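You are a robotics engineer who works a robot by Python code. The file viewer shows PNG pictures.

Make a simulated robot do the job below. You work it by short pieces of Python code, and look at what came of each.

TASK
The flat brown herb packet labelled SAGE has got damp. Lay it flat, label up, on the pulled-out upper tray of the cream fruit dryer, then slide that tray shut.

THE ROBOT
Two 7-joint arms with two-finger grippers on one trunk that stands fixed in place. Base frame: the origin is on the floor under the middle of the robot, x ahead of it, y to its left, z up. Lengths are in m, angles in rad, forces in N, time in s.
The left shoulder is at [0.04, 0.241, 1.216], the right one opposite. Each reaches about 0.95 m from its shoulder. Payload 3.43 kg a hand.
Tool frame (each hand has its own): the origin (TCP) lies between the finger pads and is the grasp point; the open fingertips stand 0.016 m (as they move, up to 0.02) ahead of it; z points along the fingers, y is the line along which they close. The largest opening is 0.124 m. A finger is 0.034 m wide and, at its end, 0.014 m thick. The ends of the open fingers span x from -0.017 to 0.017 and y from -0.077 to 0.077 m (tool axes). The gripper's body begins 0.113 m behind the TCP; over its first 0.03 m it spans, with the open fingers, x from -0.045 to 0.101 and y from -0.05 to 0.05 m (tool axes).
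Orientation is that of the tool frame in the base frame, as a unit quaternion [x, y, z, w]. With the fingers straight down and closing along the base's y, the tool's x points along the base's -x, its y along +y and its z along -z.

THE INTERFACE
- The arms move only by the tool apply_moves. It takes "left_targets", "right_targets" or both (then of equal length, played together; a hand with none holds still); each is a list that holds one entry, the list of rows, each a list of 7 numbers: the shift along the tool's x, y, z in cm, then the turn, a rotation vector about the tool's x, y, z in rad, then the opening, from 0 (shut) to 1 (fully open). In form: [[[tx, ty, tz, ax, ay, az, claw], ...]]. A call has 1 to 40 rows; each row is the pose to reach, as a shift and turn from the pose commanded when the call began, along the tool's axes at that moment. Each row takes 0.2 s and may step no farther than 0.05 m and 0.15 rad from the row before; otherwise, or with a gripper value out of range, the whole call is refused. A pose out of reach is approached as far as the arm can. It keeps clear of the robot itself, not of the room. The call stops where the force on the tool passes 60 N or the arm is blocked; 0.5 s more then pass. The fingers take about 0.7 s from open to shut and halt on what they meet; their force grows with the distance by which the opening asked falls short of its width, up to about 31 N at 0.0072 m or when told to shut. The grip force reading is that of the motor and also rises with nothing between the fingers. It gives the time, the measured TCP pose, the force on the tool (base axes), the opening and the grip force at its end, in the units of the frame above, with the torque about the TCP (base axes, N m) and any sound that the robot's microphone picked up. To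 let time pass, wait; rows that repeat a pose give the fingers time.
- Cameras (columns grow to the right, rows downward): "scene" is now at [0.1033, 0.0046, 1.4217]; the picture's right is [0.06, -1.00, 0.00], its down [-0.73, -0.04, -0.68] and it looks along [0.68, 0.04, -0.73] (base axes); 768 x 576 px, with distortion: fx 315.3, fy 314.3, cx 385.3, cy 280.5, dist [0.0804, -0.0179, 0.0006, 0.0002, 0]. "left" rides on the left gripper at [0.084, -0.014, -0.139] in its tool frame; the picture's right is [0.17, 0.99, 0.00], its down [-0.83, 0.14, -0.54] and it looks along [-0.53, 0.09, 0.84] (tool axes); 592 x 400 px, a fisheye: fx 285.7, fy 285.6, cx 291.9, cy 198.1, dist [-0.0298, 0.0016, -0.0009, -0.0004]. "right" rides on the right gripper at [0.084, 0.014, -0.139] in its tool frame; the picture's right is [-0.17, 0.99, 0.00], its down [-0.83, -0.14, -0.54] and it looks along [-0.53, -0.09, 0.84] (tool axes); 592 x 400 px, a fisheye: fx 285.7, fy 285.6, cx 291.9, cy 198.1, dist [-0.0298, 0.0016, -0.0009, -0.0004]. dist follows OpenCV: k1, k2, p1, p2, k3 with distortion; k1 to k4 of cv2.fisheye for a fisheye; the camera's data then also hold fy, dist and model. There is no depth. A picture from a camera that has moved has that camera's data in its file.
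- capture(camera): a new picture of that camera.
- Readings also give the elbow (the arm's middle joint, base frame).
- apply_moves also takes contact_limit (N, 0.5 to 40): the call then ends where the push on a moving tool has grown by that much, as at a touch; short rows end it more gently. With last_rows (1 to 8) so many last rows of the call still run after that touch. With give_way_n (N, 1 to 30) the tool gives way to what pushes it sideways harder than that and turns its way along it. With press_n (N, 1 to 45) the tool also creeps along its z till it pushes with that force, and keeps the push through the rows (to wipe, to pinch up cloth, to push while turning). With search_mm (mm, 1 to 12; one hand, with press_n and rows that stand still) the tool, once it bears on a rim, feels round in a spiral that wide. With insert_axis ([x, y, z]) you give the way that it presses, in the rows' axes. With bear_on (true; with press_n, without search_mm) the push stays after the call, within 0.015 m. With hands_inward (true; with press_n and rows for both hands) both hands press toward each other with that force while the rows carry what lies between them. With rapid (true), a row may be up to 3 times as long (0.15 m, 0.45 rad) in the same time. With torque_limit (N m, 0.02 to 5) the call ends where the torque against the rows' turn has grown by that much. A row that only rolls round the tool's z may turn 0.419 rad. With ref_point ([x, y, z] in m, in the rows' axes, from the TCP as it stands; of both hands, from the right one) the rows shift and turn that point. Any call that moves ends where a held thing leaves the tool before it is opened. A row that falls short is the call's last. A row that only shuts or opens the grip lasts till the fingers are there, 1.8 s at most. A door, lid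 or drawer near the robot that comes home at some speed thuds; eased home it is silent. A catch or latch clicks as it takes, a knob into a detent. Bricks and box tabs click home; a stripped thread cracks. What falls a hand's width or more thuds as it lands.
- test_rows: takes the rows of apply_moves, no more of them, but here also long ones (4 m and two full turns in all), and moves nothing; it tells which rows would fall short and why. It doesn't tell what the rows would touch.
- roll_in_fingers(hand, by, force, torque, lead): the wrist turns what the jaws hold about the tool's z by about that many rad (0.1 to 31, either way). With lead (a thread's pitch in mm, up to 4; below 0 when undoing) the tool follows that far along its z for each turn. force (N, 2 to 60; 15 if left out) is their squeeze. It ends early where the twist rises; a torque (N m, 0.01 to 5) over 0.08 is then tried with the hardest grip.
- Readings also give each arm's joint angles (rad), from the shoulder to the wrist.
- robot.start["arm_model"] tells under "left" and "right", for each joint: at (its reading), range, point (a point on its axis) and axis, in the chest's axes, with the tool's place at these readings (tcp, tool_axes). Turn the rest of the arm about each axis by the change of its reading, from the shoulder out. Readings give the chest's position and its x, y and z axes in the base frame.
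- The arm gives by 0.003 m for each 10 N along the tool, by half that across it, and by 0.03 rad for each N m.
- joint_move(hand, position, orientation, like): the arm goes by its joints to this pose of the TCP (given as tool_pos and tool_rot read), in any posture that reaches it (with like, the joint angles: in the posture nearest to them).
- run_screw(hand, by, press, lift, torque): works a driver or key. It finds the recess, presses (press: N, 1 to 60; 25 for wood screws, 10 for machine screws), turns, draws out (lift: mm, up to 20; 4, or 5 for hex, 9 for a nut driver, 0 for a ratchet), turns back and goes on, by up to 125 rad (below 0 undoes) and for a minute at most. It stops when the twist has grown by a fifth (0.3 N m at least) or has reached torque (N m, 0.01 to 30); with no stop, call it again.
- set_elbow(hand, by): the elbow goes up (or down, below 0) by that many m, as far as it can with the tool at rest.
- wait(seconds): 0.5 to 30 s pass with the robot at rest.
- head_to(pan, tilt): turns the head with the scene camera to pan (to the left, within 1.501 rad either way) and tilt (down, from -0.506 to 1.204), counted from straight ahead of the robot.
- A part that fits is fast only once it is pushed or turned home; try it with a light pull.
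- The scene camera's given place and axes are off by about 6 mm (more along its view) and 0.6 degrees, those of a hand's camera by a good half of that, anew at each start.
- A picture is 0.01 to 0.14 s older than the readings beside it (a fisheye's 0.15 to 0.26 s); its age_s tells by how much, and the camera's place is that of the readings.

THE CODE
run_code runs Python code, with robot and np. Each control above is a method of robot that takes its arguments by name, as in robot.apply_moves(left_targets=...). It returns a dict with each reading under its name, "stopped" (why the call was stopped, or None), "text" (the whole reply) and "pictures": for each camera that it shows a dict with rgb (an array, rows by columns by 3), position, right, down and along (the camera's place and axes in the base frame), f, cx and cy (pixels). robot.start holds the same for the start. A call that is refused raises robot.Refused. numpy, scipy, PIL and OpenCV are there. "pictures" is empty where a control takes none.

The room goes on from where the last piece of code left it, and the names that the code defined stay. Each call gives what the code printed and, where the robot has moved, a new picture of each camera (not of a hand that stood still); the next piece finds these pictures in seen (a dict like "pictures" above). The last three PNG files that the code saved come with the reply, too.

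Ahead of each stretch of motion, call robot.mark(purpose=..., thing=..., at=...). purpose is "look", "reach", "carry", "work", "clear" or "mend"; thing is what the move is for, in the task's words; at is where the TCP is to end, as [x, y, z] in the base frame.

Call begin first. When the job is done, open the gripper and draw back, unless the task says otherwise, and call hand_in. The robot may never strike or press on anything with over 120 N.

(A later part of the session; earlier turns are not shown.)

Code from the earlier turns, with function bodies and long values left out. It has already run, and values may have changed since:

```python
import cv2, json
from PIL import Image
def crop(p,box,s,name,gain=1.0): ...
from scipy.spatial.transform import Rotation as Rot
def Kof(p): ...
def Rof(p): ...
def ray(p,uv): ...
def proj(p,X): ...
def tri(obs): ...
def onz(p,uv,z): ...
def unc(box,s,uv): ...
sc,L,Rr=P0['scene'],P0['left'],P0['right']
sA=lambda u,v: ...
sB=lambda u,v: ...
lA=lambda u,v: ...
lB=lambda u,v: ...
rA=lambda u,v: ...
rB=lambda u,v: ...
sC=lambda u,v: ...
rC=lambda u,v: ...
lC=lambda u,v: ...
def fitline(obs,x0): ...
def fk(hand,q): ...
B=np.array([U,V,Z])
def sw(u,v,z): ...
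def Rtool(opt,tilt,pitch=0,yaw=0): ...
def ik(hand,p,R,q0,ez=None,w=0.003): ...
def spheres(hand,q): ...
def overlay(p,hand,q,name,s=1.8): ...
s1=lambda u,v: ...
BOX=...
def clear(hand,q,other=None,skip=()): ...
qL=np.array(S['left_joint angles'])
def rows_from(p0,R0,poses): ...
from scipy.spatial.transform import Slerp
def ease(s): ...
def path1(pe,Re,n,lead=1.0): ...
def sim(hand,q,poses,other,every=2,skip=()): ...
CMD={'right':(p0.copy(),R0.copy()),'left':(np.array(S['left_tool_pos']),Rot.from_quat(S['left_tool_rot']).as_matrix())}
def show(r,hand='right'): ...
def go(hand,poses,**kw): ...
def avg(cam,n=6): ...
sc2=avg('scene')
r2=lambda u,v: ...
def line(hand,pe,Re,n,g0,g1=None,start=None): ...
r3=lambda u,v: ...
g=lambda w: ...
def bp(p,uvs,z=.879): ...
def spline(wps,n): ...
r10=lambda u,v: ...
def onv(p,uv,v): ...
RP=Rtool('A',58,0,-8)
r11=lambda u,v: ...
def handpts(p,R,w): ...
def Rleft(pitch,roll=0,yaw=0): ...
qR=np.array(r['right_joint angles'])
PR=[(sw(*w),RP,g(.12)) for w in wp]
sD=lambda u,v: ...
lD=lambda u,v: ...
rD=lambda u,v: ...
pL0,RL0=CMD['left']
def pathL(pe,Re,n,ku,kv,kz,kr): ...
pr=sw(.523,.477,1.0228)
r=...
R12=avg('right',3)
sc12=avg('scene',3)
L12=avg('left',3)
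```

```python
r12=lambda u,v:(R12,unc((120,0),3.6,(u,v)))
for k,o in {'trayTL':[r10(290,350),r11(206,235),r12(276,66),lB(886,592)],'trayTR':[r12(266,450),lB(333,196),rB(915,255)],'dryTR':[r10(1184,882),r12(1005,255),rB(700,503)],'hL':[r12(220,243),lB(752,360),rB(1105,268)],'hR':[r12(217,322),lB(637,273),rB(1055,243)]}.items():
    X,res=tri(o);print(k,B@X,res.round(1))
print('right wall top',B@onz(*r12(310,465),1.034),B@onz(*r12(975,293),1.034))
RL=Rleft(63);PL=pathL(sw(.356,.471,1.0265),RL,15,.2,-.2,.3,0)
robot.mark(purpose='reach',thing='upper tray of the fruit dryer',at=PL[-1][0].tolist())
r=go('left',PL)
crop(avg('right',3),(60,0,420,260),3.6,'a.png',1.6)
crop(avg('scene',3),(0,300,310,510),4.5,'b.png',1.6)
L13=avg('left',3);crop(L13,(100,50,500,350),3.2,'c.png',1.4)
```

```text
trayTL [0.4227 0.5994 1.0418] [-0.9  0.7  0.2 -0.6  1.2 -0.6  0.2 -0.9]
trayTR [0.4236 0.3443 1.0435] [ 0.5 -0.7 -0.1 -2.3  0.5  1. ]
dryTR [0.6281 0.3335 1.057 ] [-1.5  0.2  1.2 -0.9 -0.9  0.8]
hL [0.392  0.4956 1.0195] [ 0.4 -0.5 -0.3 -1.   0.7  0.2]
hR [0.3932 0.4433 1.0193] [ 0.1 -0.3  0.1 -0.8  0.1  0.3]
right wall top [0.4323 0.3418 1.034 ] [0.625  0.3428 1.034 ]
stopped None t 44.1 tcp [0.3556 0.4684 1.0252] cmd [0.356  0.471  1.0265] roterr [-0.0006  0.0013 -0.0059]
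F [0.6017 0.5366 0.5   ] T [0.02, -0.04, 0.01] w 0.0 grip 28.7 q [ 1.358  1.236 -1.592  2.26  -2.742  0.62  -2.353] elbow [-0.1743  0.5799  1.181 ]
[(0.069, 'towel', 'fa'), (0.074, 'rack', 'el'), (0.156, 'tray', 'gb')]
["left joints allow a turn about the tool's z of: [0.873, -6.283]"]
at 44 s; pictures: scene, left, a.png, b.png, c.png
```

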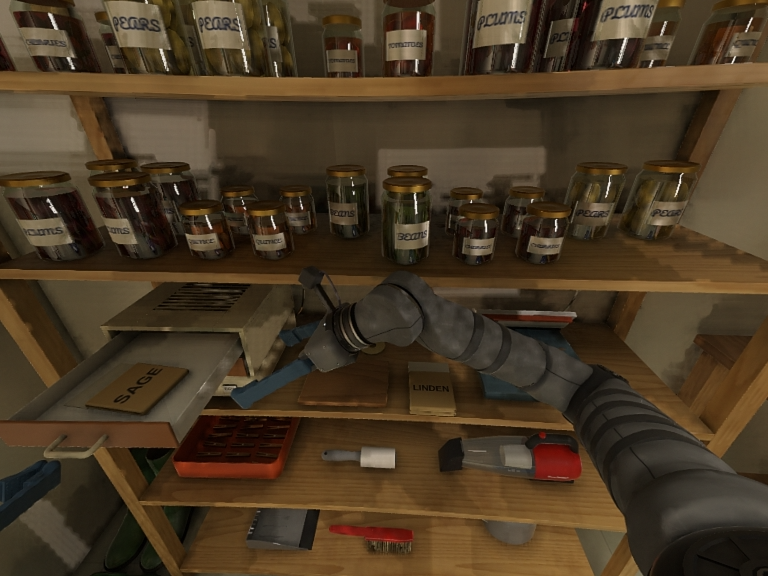

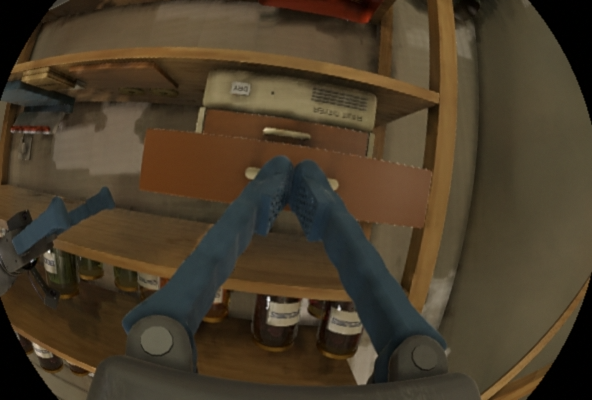

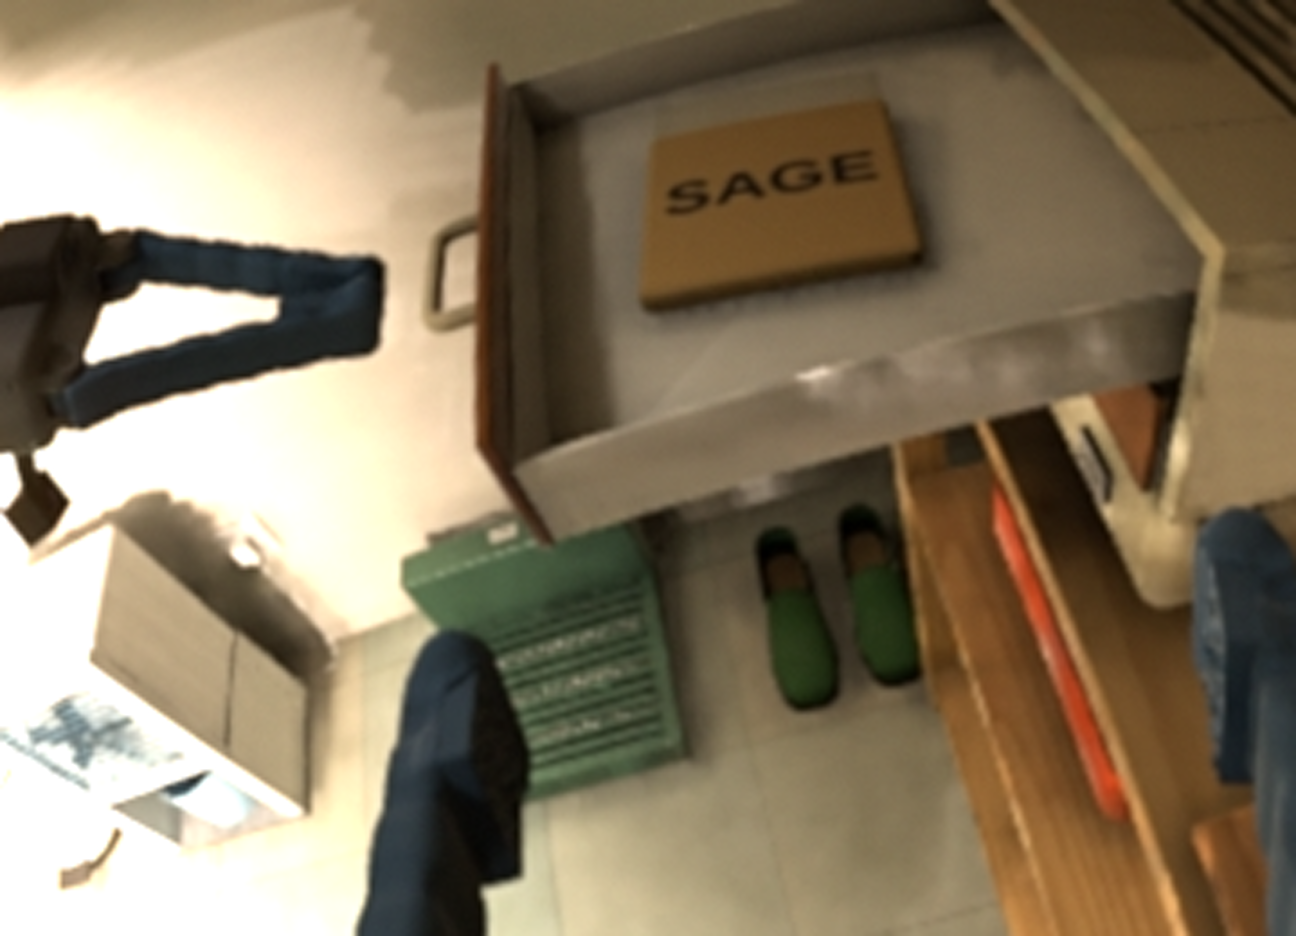

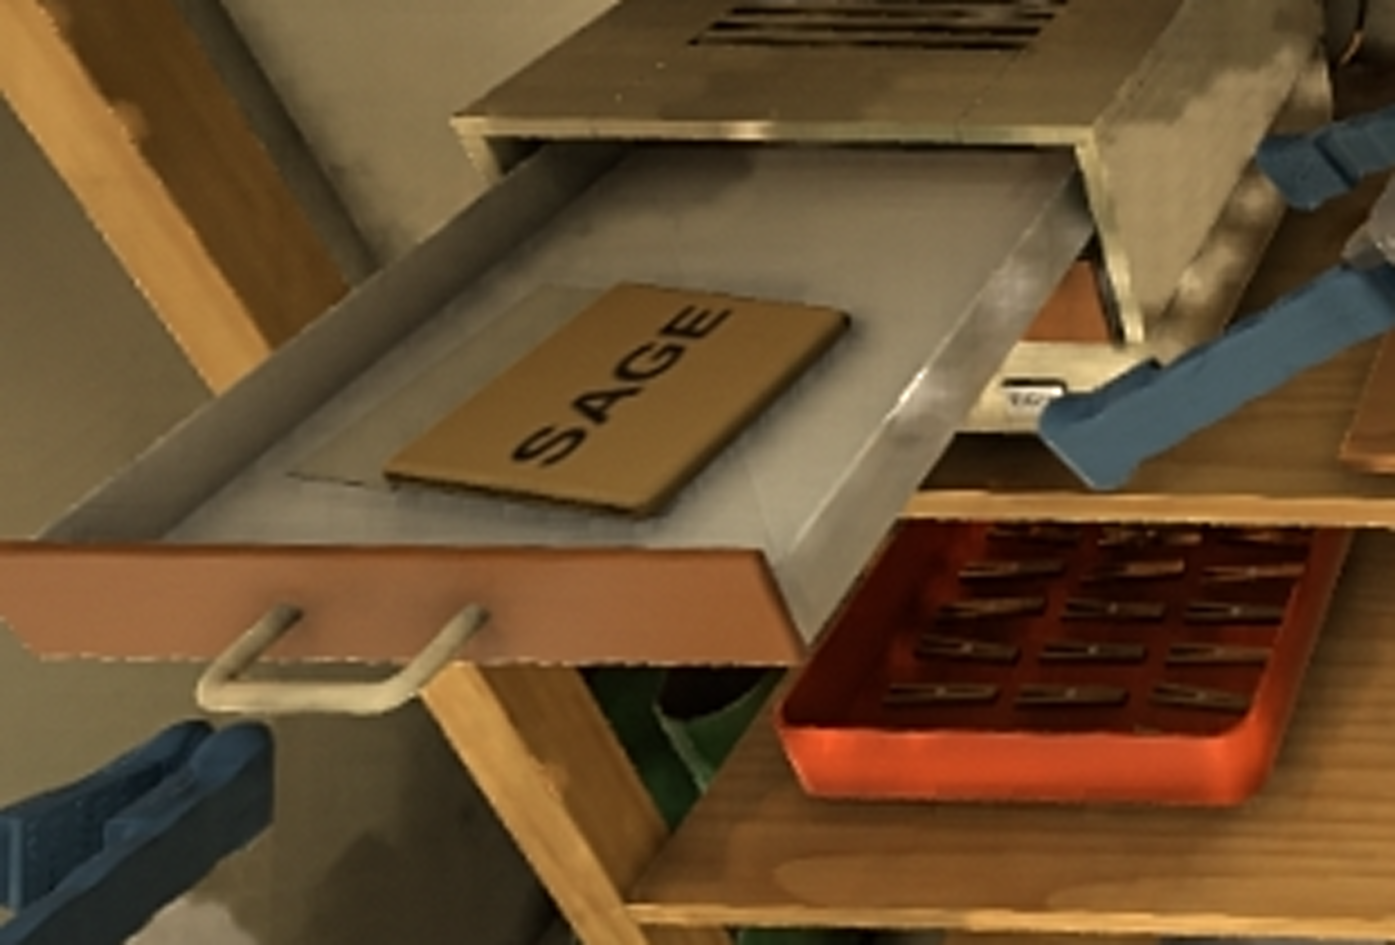

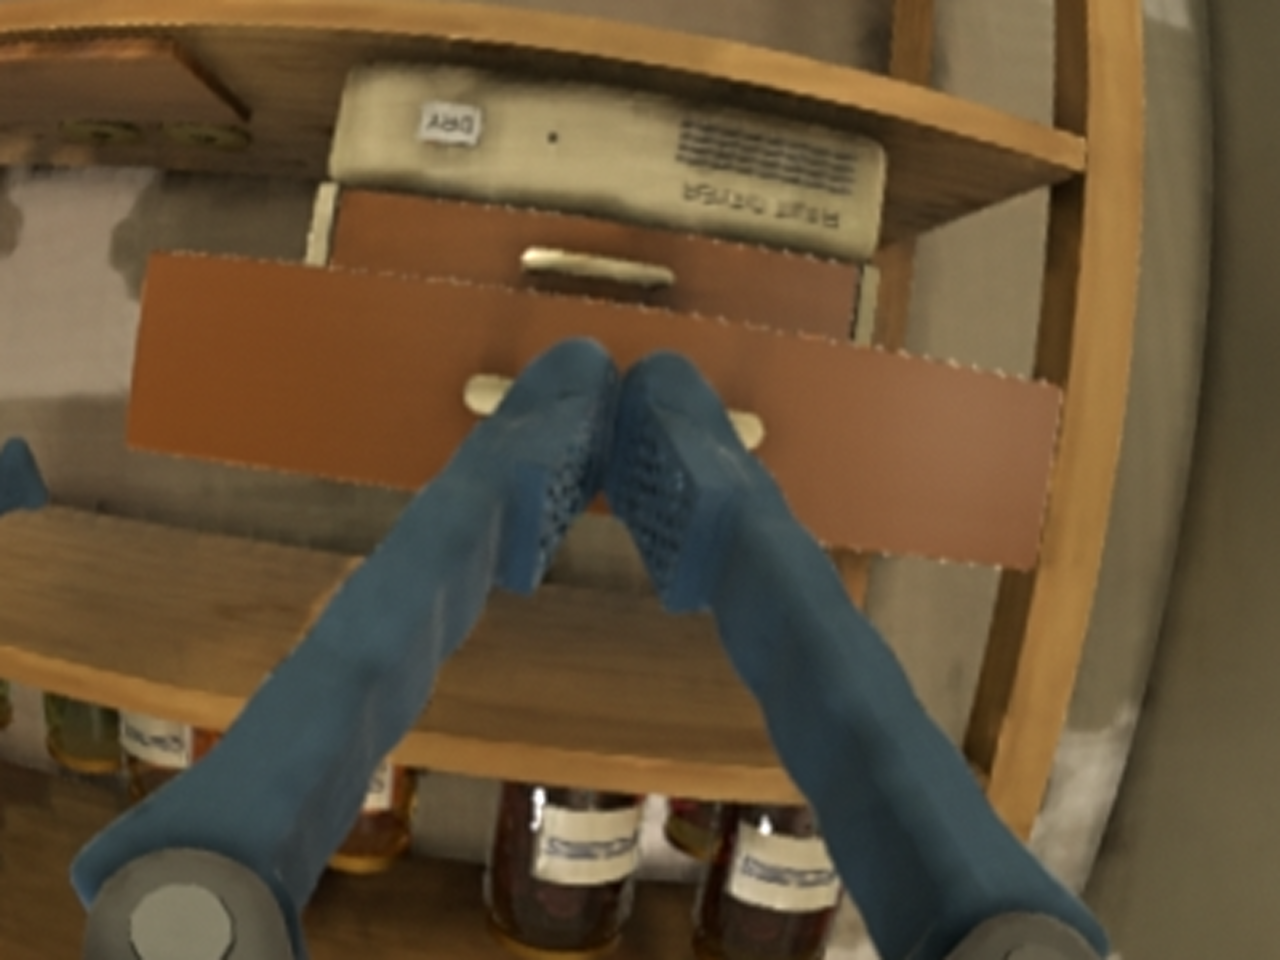

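```python
robot.mark(purpose='work',thing='upper tray of the fruit dryer',at=sw(.575,.472,1.0275).tolist())
us=[.361,.366,.371,.377,.386,.398,.413,.43,.448,.466,.484,.501,.517,.531,.542,.55,.555]
r=go('left',[(sw(u,.472,1.0275),RL,0) for u in us])
if r['stopped'] is None and np.linalg.norm(r['left_force'])<15:
    r=go('left',[(sw(u,.472,1.0275),RL,0) for u in np.arange(.558,.595,.003)],contact_limit=7)
crop(avg('right',3),(200,0,480,200),4.6,'a.png',1.8)
crop(avg('scene',3),(40,270,310,460),5,'b.png',1.6)
L14=avg('left',3);crop(L14,(100,20,500,320),3.2,'c.png',1.4)
```

```text
stopped None t 47.8 tcp [0.5546 0.4693 1.0267] cmd [0.555  0.472  1.0275] roterr [-0.0016  0.001  -0.0043]
F [-2.0271  1.8818  1.2   ] T [0.0, -0.02, 0.03] w 0.0 grip 29.7 q [ 1.454  0.707 -1.621  1.686 -2.574  0.59  -2.431] elbow [0.0184 0.5634 1.1796]
[(-0.0, 'tray', 'cam'), (0.081, 'towel', 'fa'), (0.087, 'rack', 'el')]
["left joints allow a turn about the tool's z of: [1.222, -6.283]"]
stopped stopped in row 9 (left hand): the force on the tool changed by as much as was asked; the commanded pose now lies on the row's line, as far along as the tool got t 50.1 tcp [0.5743 0.47   1.0271] cmd [0.5743 0.47   1.0271] roterr [0. 0. 0.]
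F [-2.3334  0.2126  1.    ] T [-0.03, -0.03, 0.03] w 0.0 grip 29.8 q [ 1.463  0.656 -1.628  1.616 -2.539  0.571 -2.449] elbow [0.0386 0.5591 1.1804]
[(-0.02, 'tray', 'cam'), (0.088, 'towel', 'fa'), (0.091, 'rack', 'el')]
["left joints allow a turn about the tool's z of: [1.222, -6.283]", 'heard: thud', "stopped in row 9 (left hand): the force on the tool changed by as much as was asked; the commanded pose now lies on the row's line, as far along as the tool got"]
at 50 s; pictures: scene, left, a.png, b.png, c.png
```

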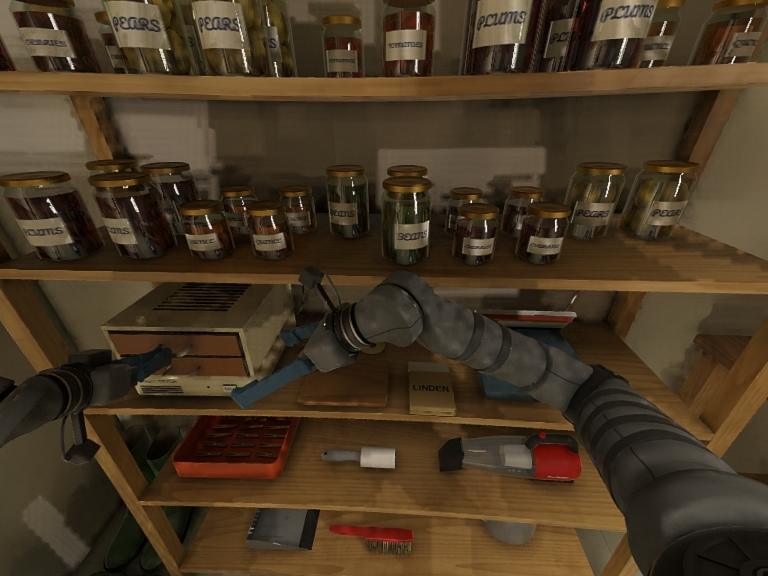

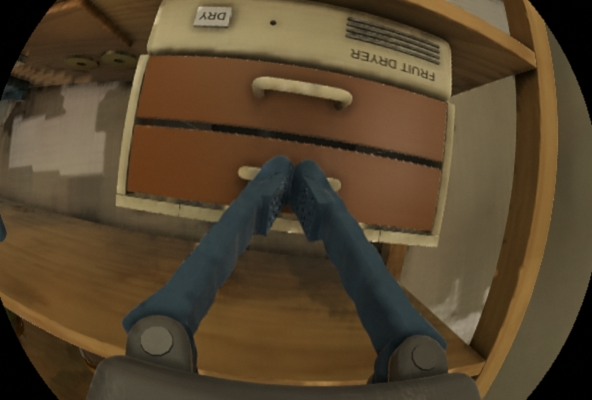

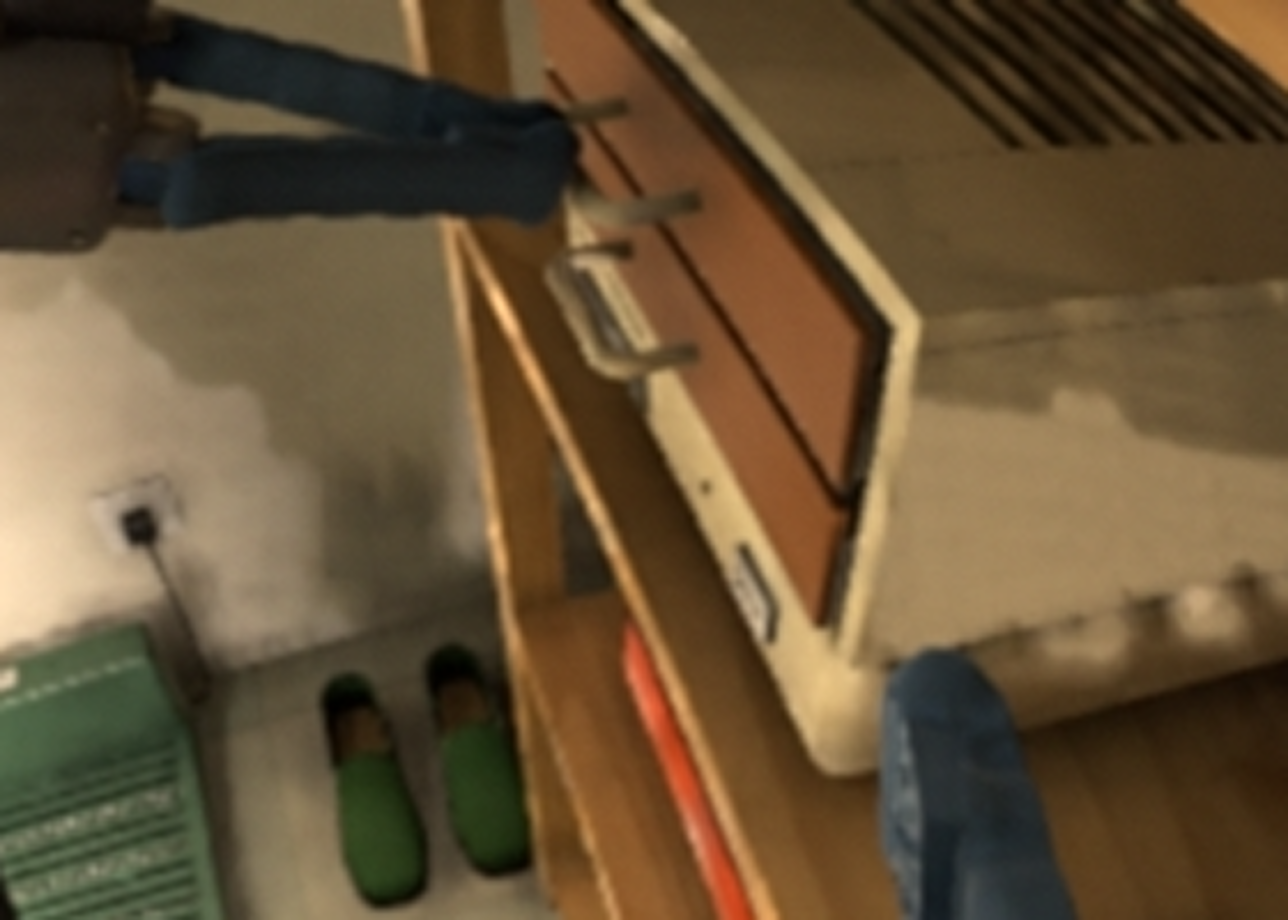

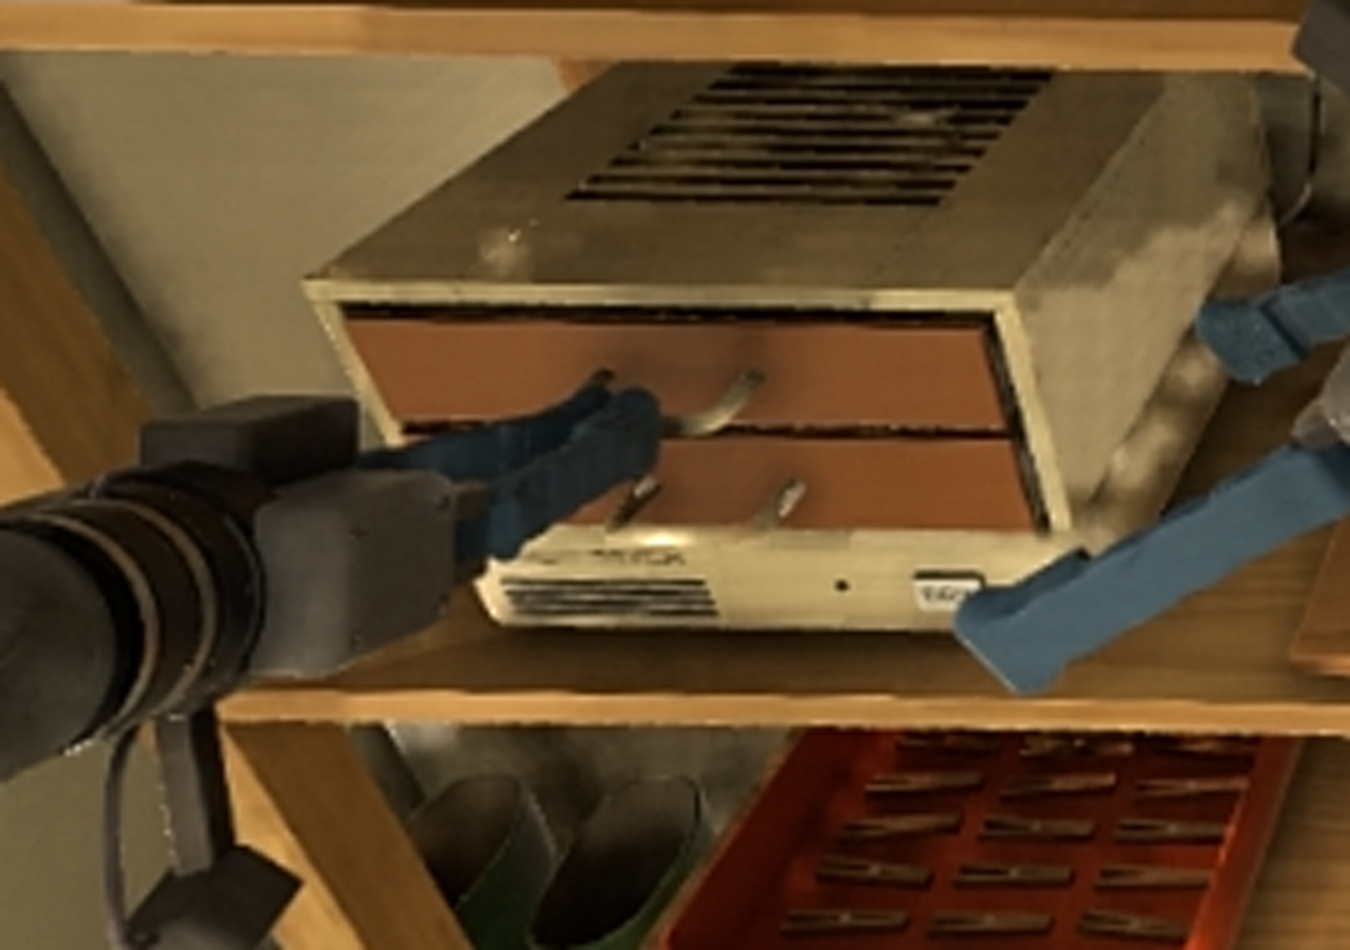

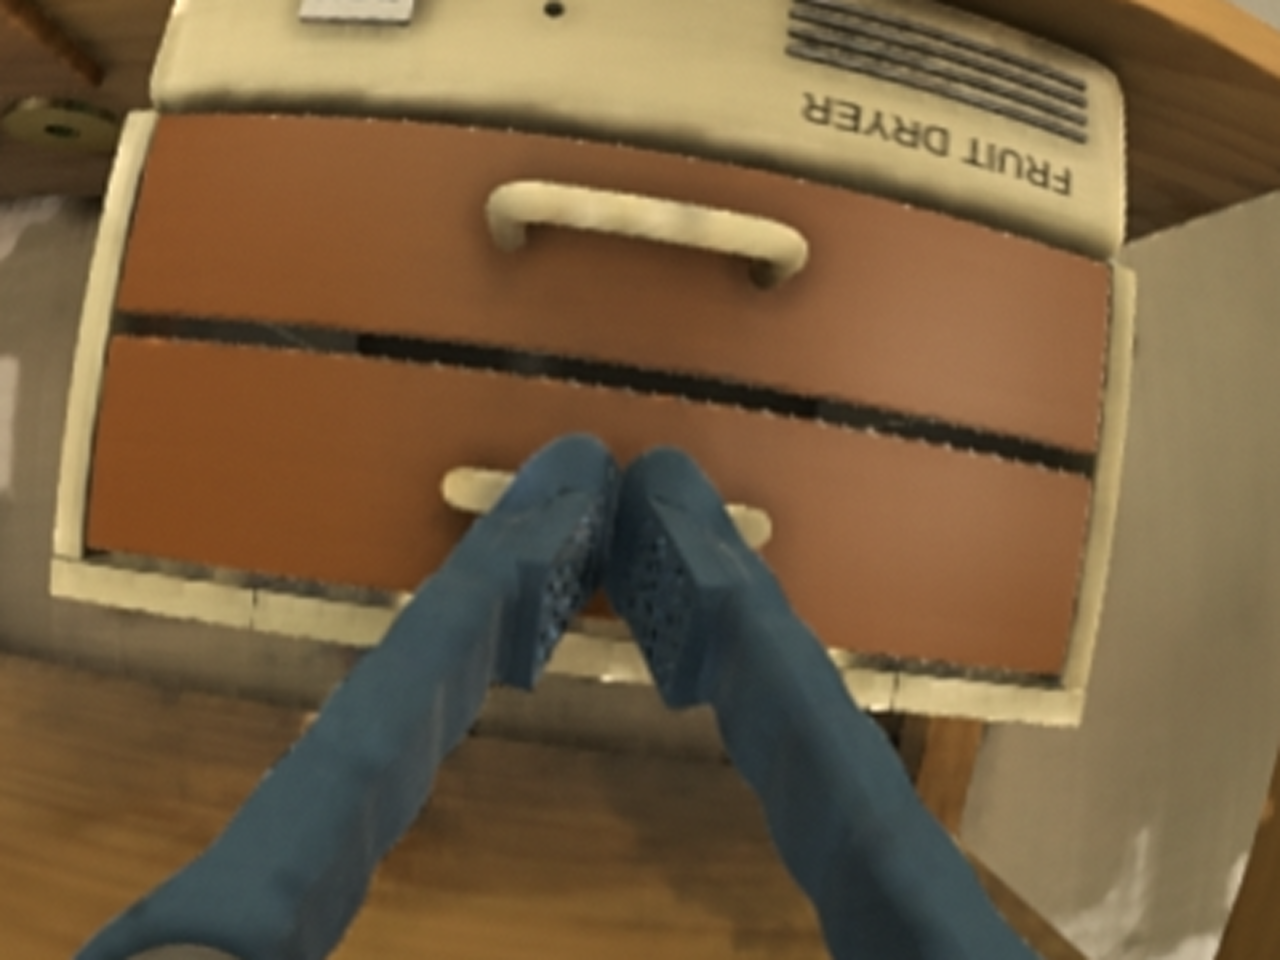

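```python
ps,Rs=CMD['left'];pe=sw(.44,.47,1.05)
robot.mark(purpose='clear',thing='upper tray of the fruit dryer',at=pe.tolist())
P=line('left',pe,Rs,8,0);P=[(p,R,gg) for (p,R,_),gg in zip(P,(0,.1,.3,.5,.7,.9,1,1))]
del BOX['tray']
r=go('left',P)
scE=avg('scene',4)
crop(avg('right',3),(200,0,480,200),4.6,'a.png',1.8)
crop(scE,(40,270,480,460),3.2,'b.png',1.6)
d=np.abs(scE['rgb']/scE['rgb'].mean()-sc2['rgb']/sc2['rgb'].mean())*200
Image.fromarray(cv2.resize(np.clip(d,0,255).astype(np.uint8),None,fx=1.6,fy=1.6)).save('c.png')
```

```text
stopped None t 52.2 tcp [0.4393 0.4689 1.0483] cmd [0.44 0.47 1.05] roterr [ 0.0059 -0.0039 -0.    ]
F [-0.1902 -0.2527  0.2   ] T [-0.01, 0.0, 0.02] w 0.1236 grip 0.0 q [ 1.452  1.011 -1.595  2.065 -2.649  0.672 -2.4  ] elbow [-0.0879  0.5892  1.1898]
[(0.063, 'towel', 'fa'), (0.066, 'rack', 'el'), (0.174, 'other', 'gb-tip')]
["left joints allow a turn about the tool's z of: [1.047, -6.283]"]
at 52 s; pictures: scene, left, a.png, b.png, c.png
```

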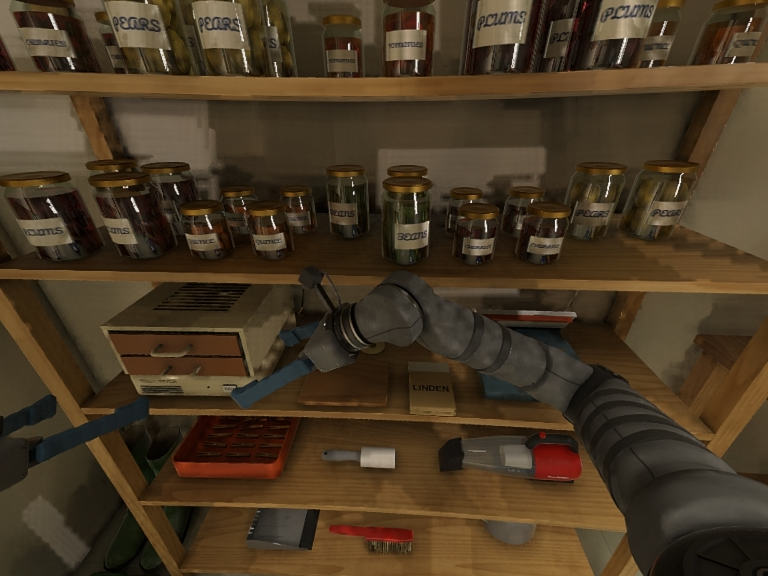

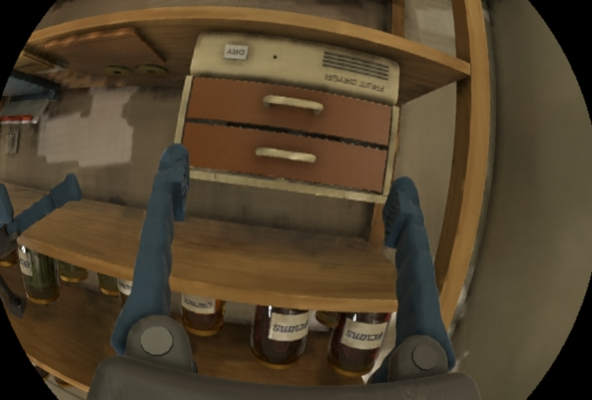

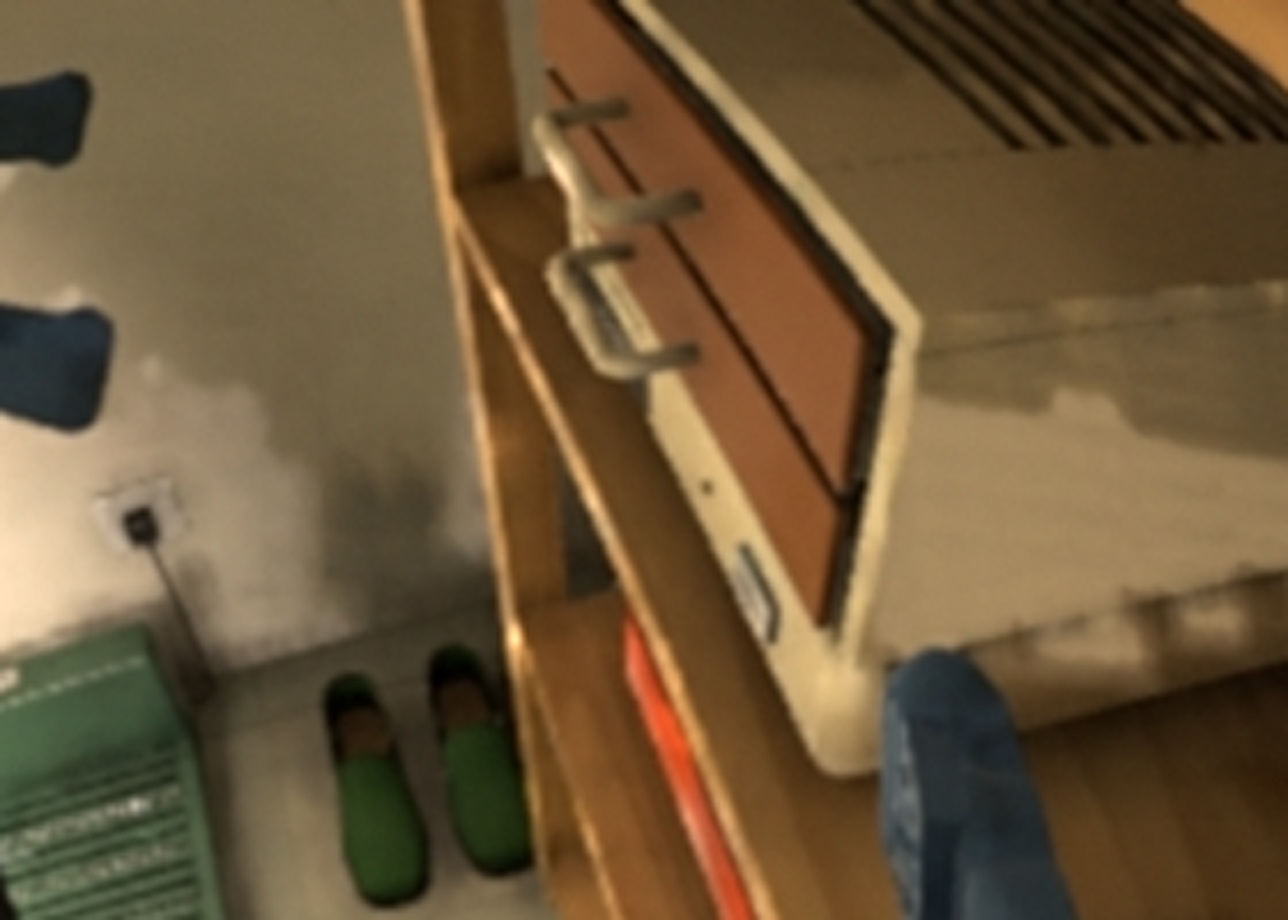

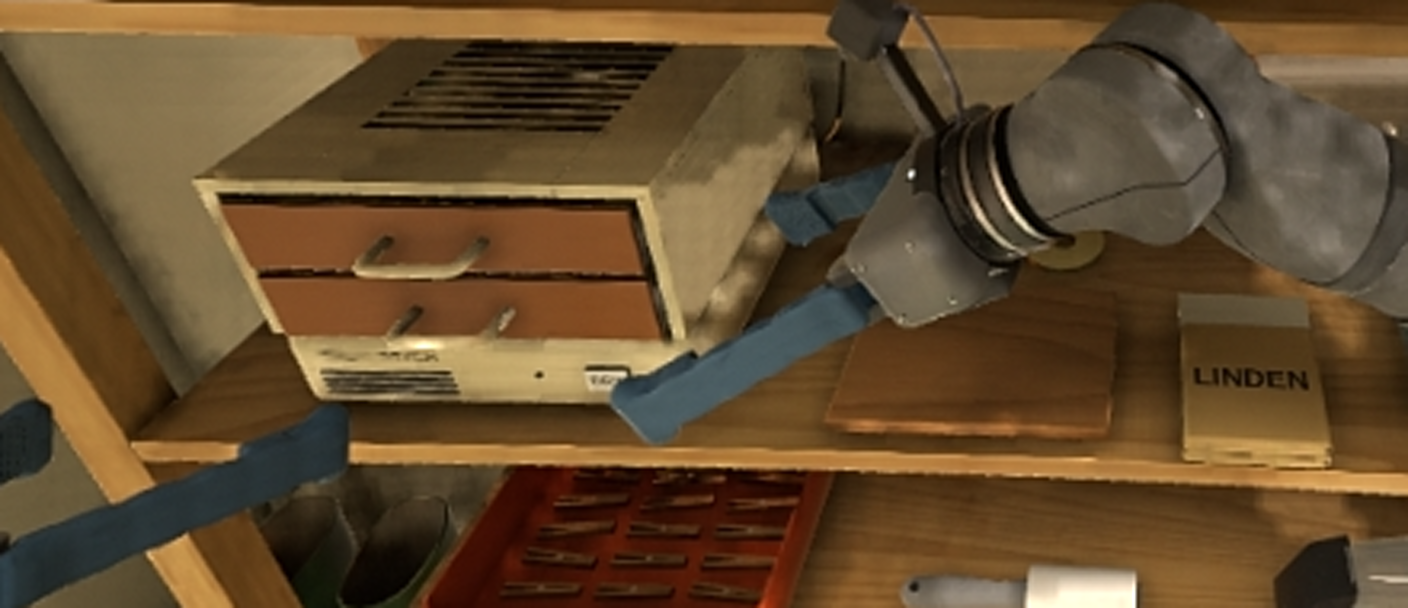

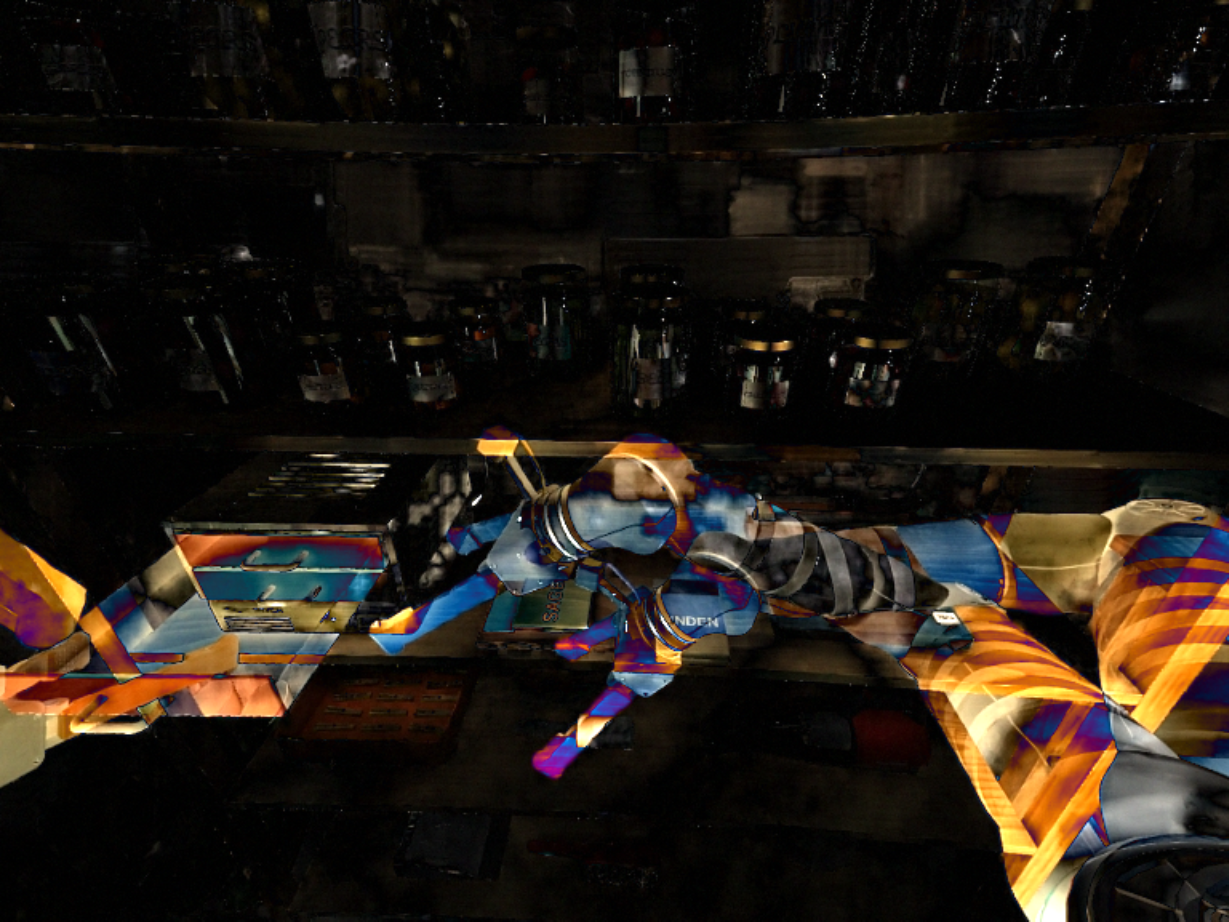

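Request:
hand_in()

```text
Handed in.
```

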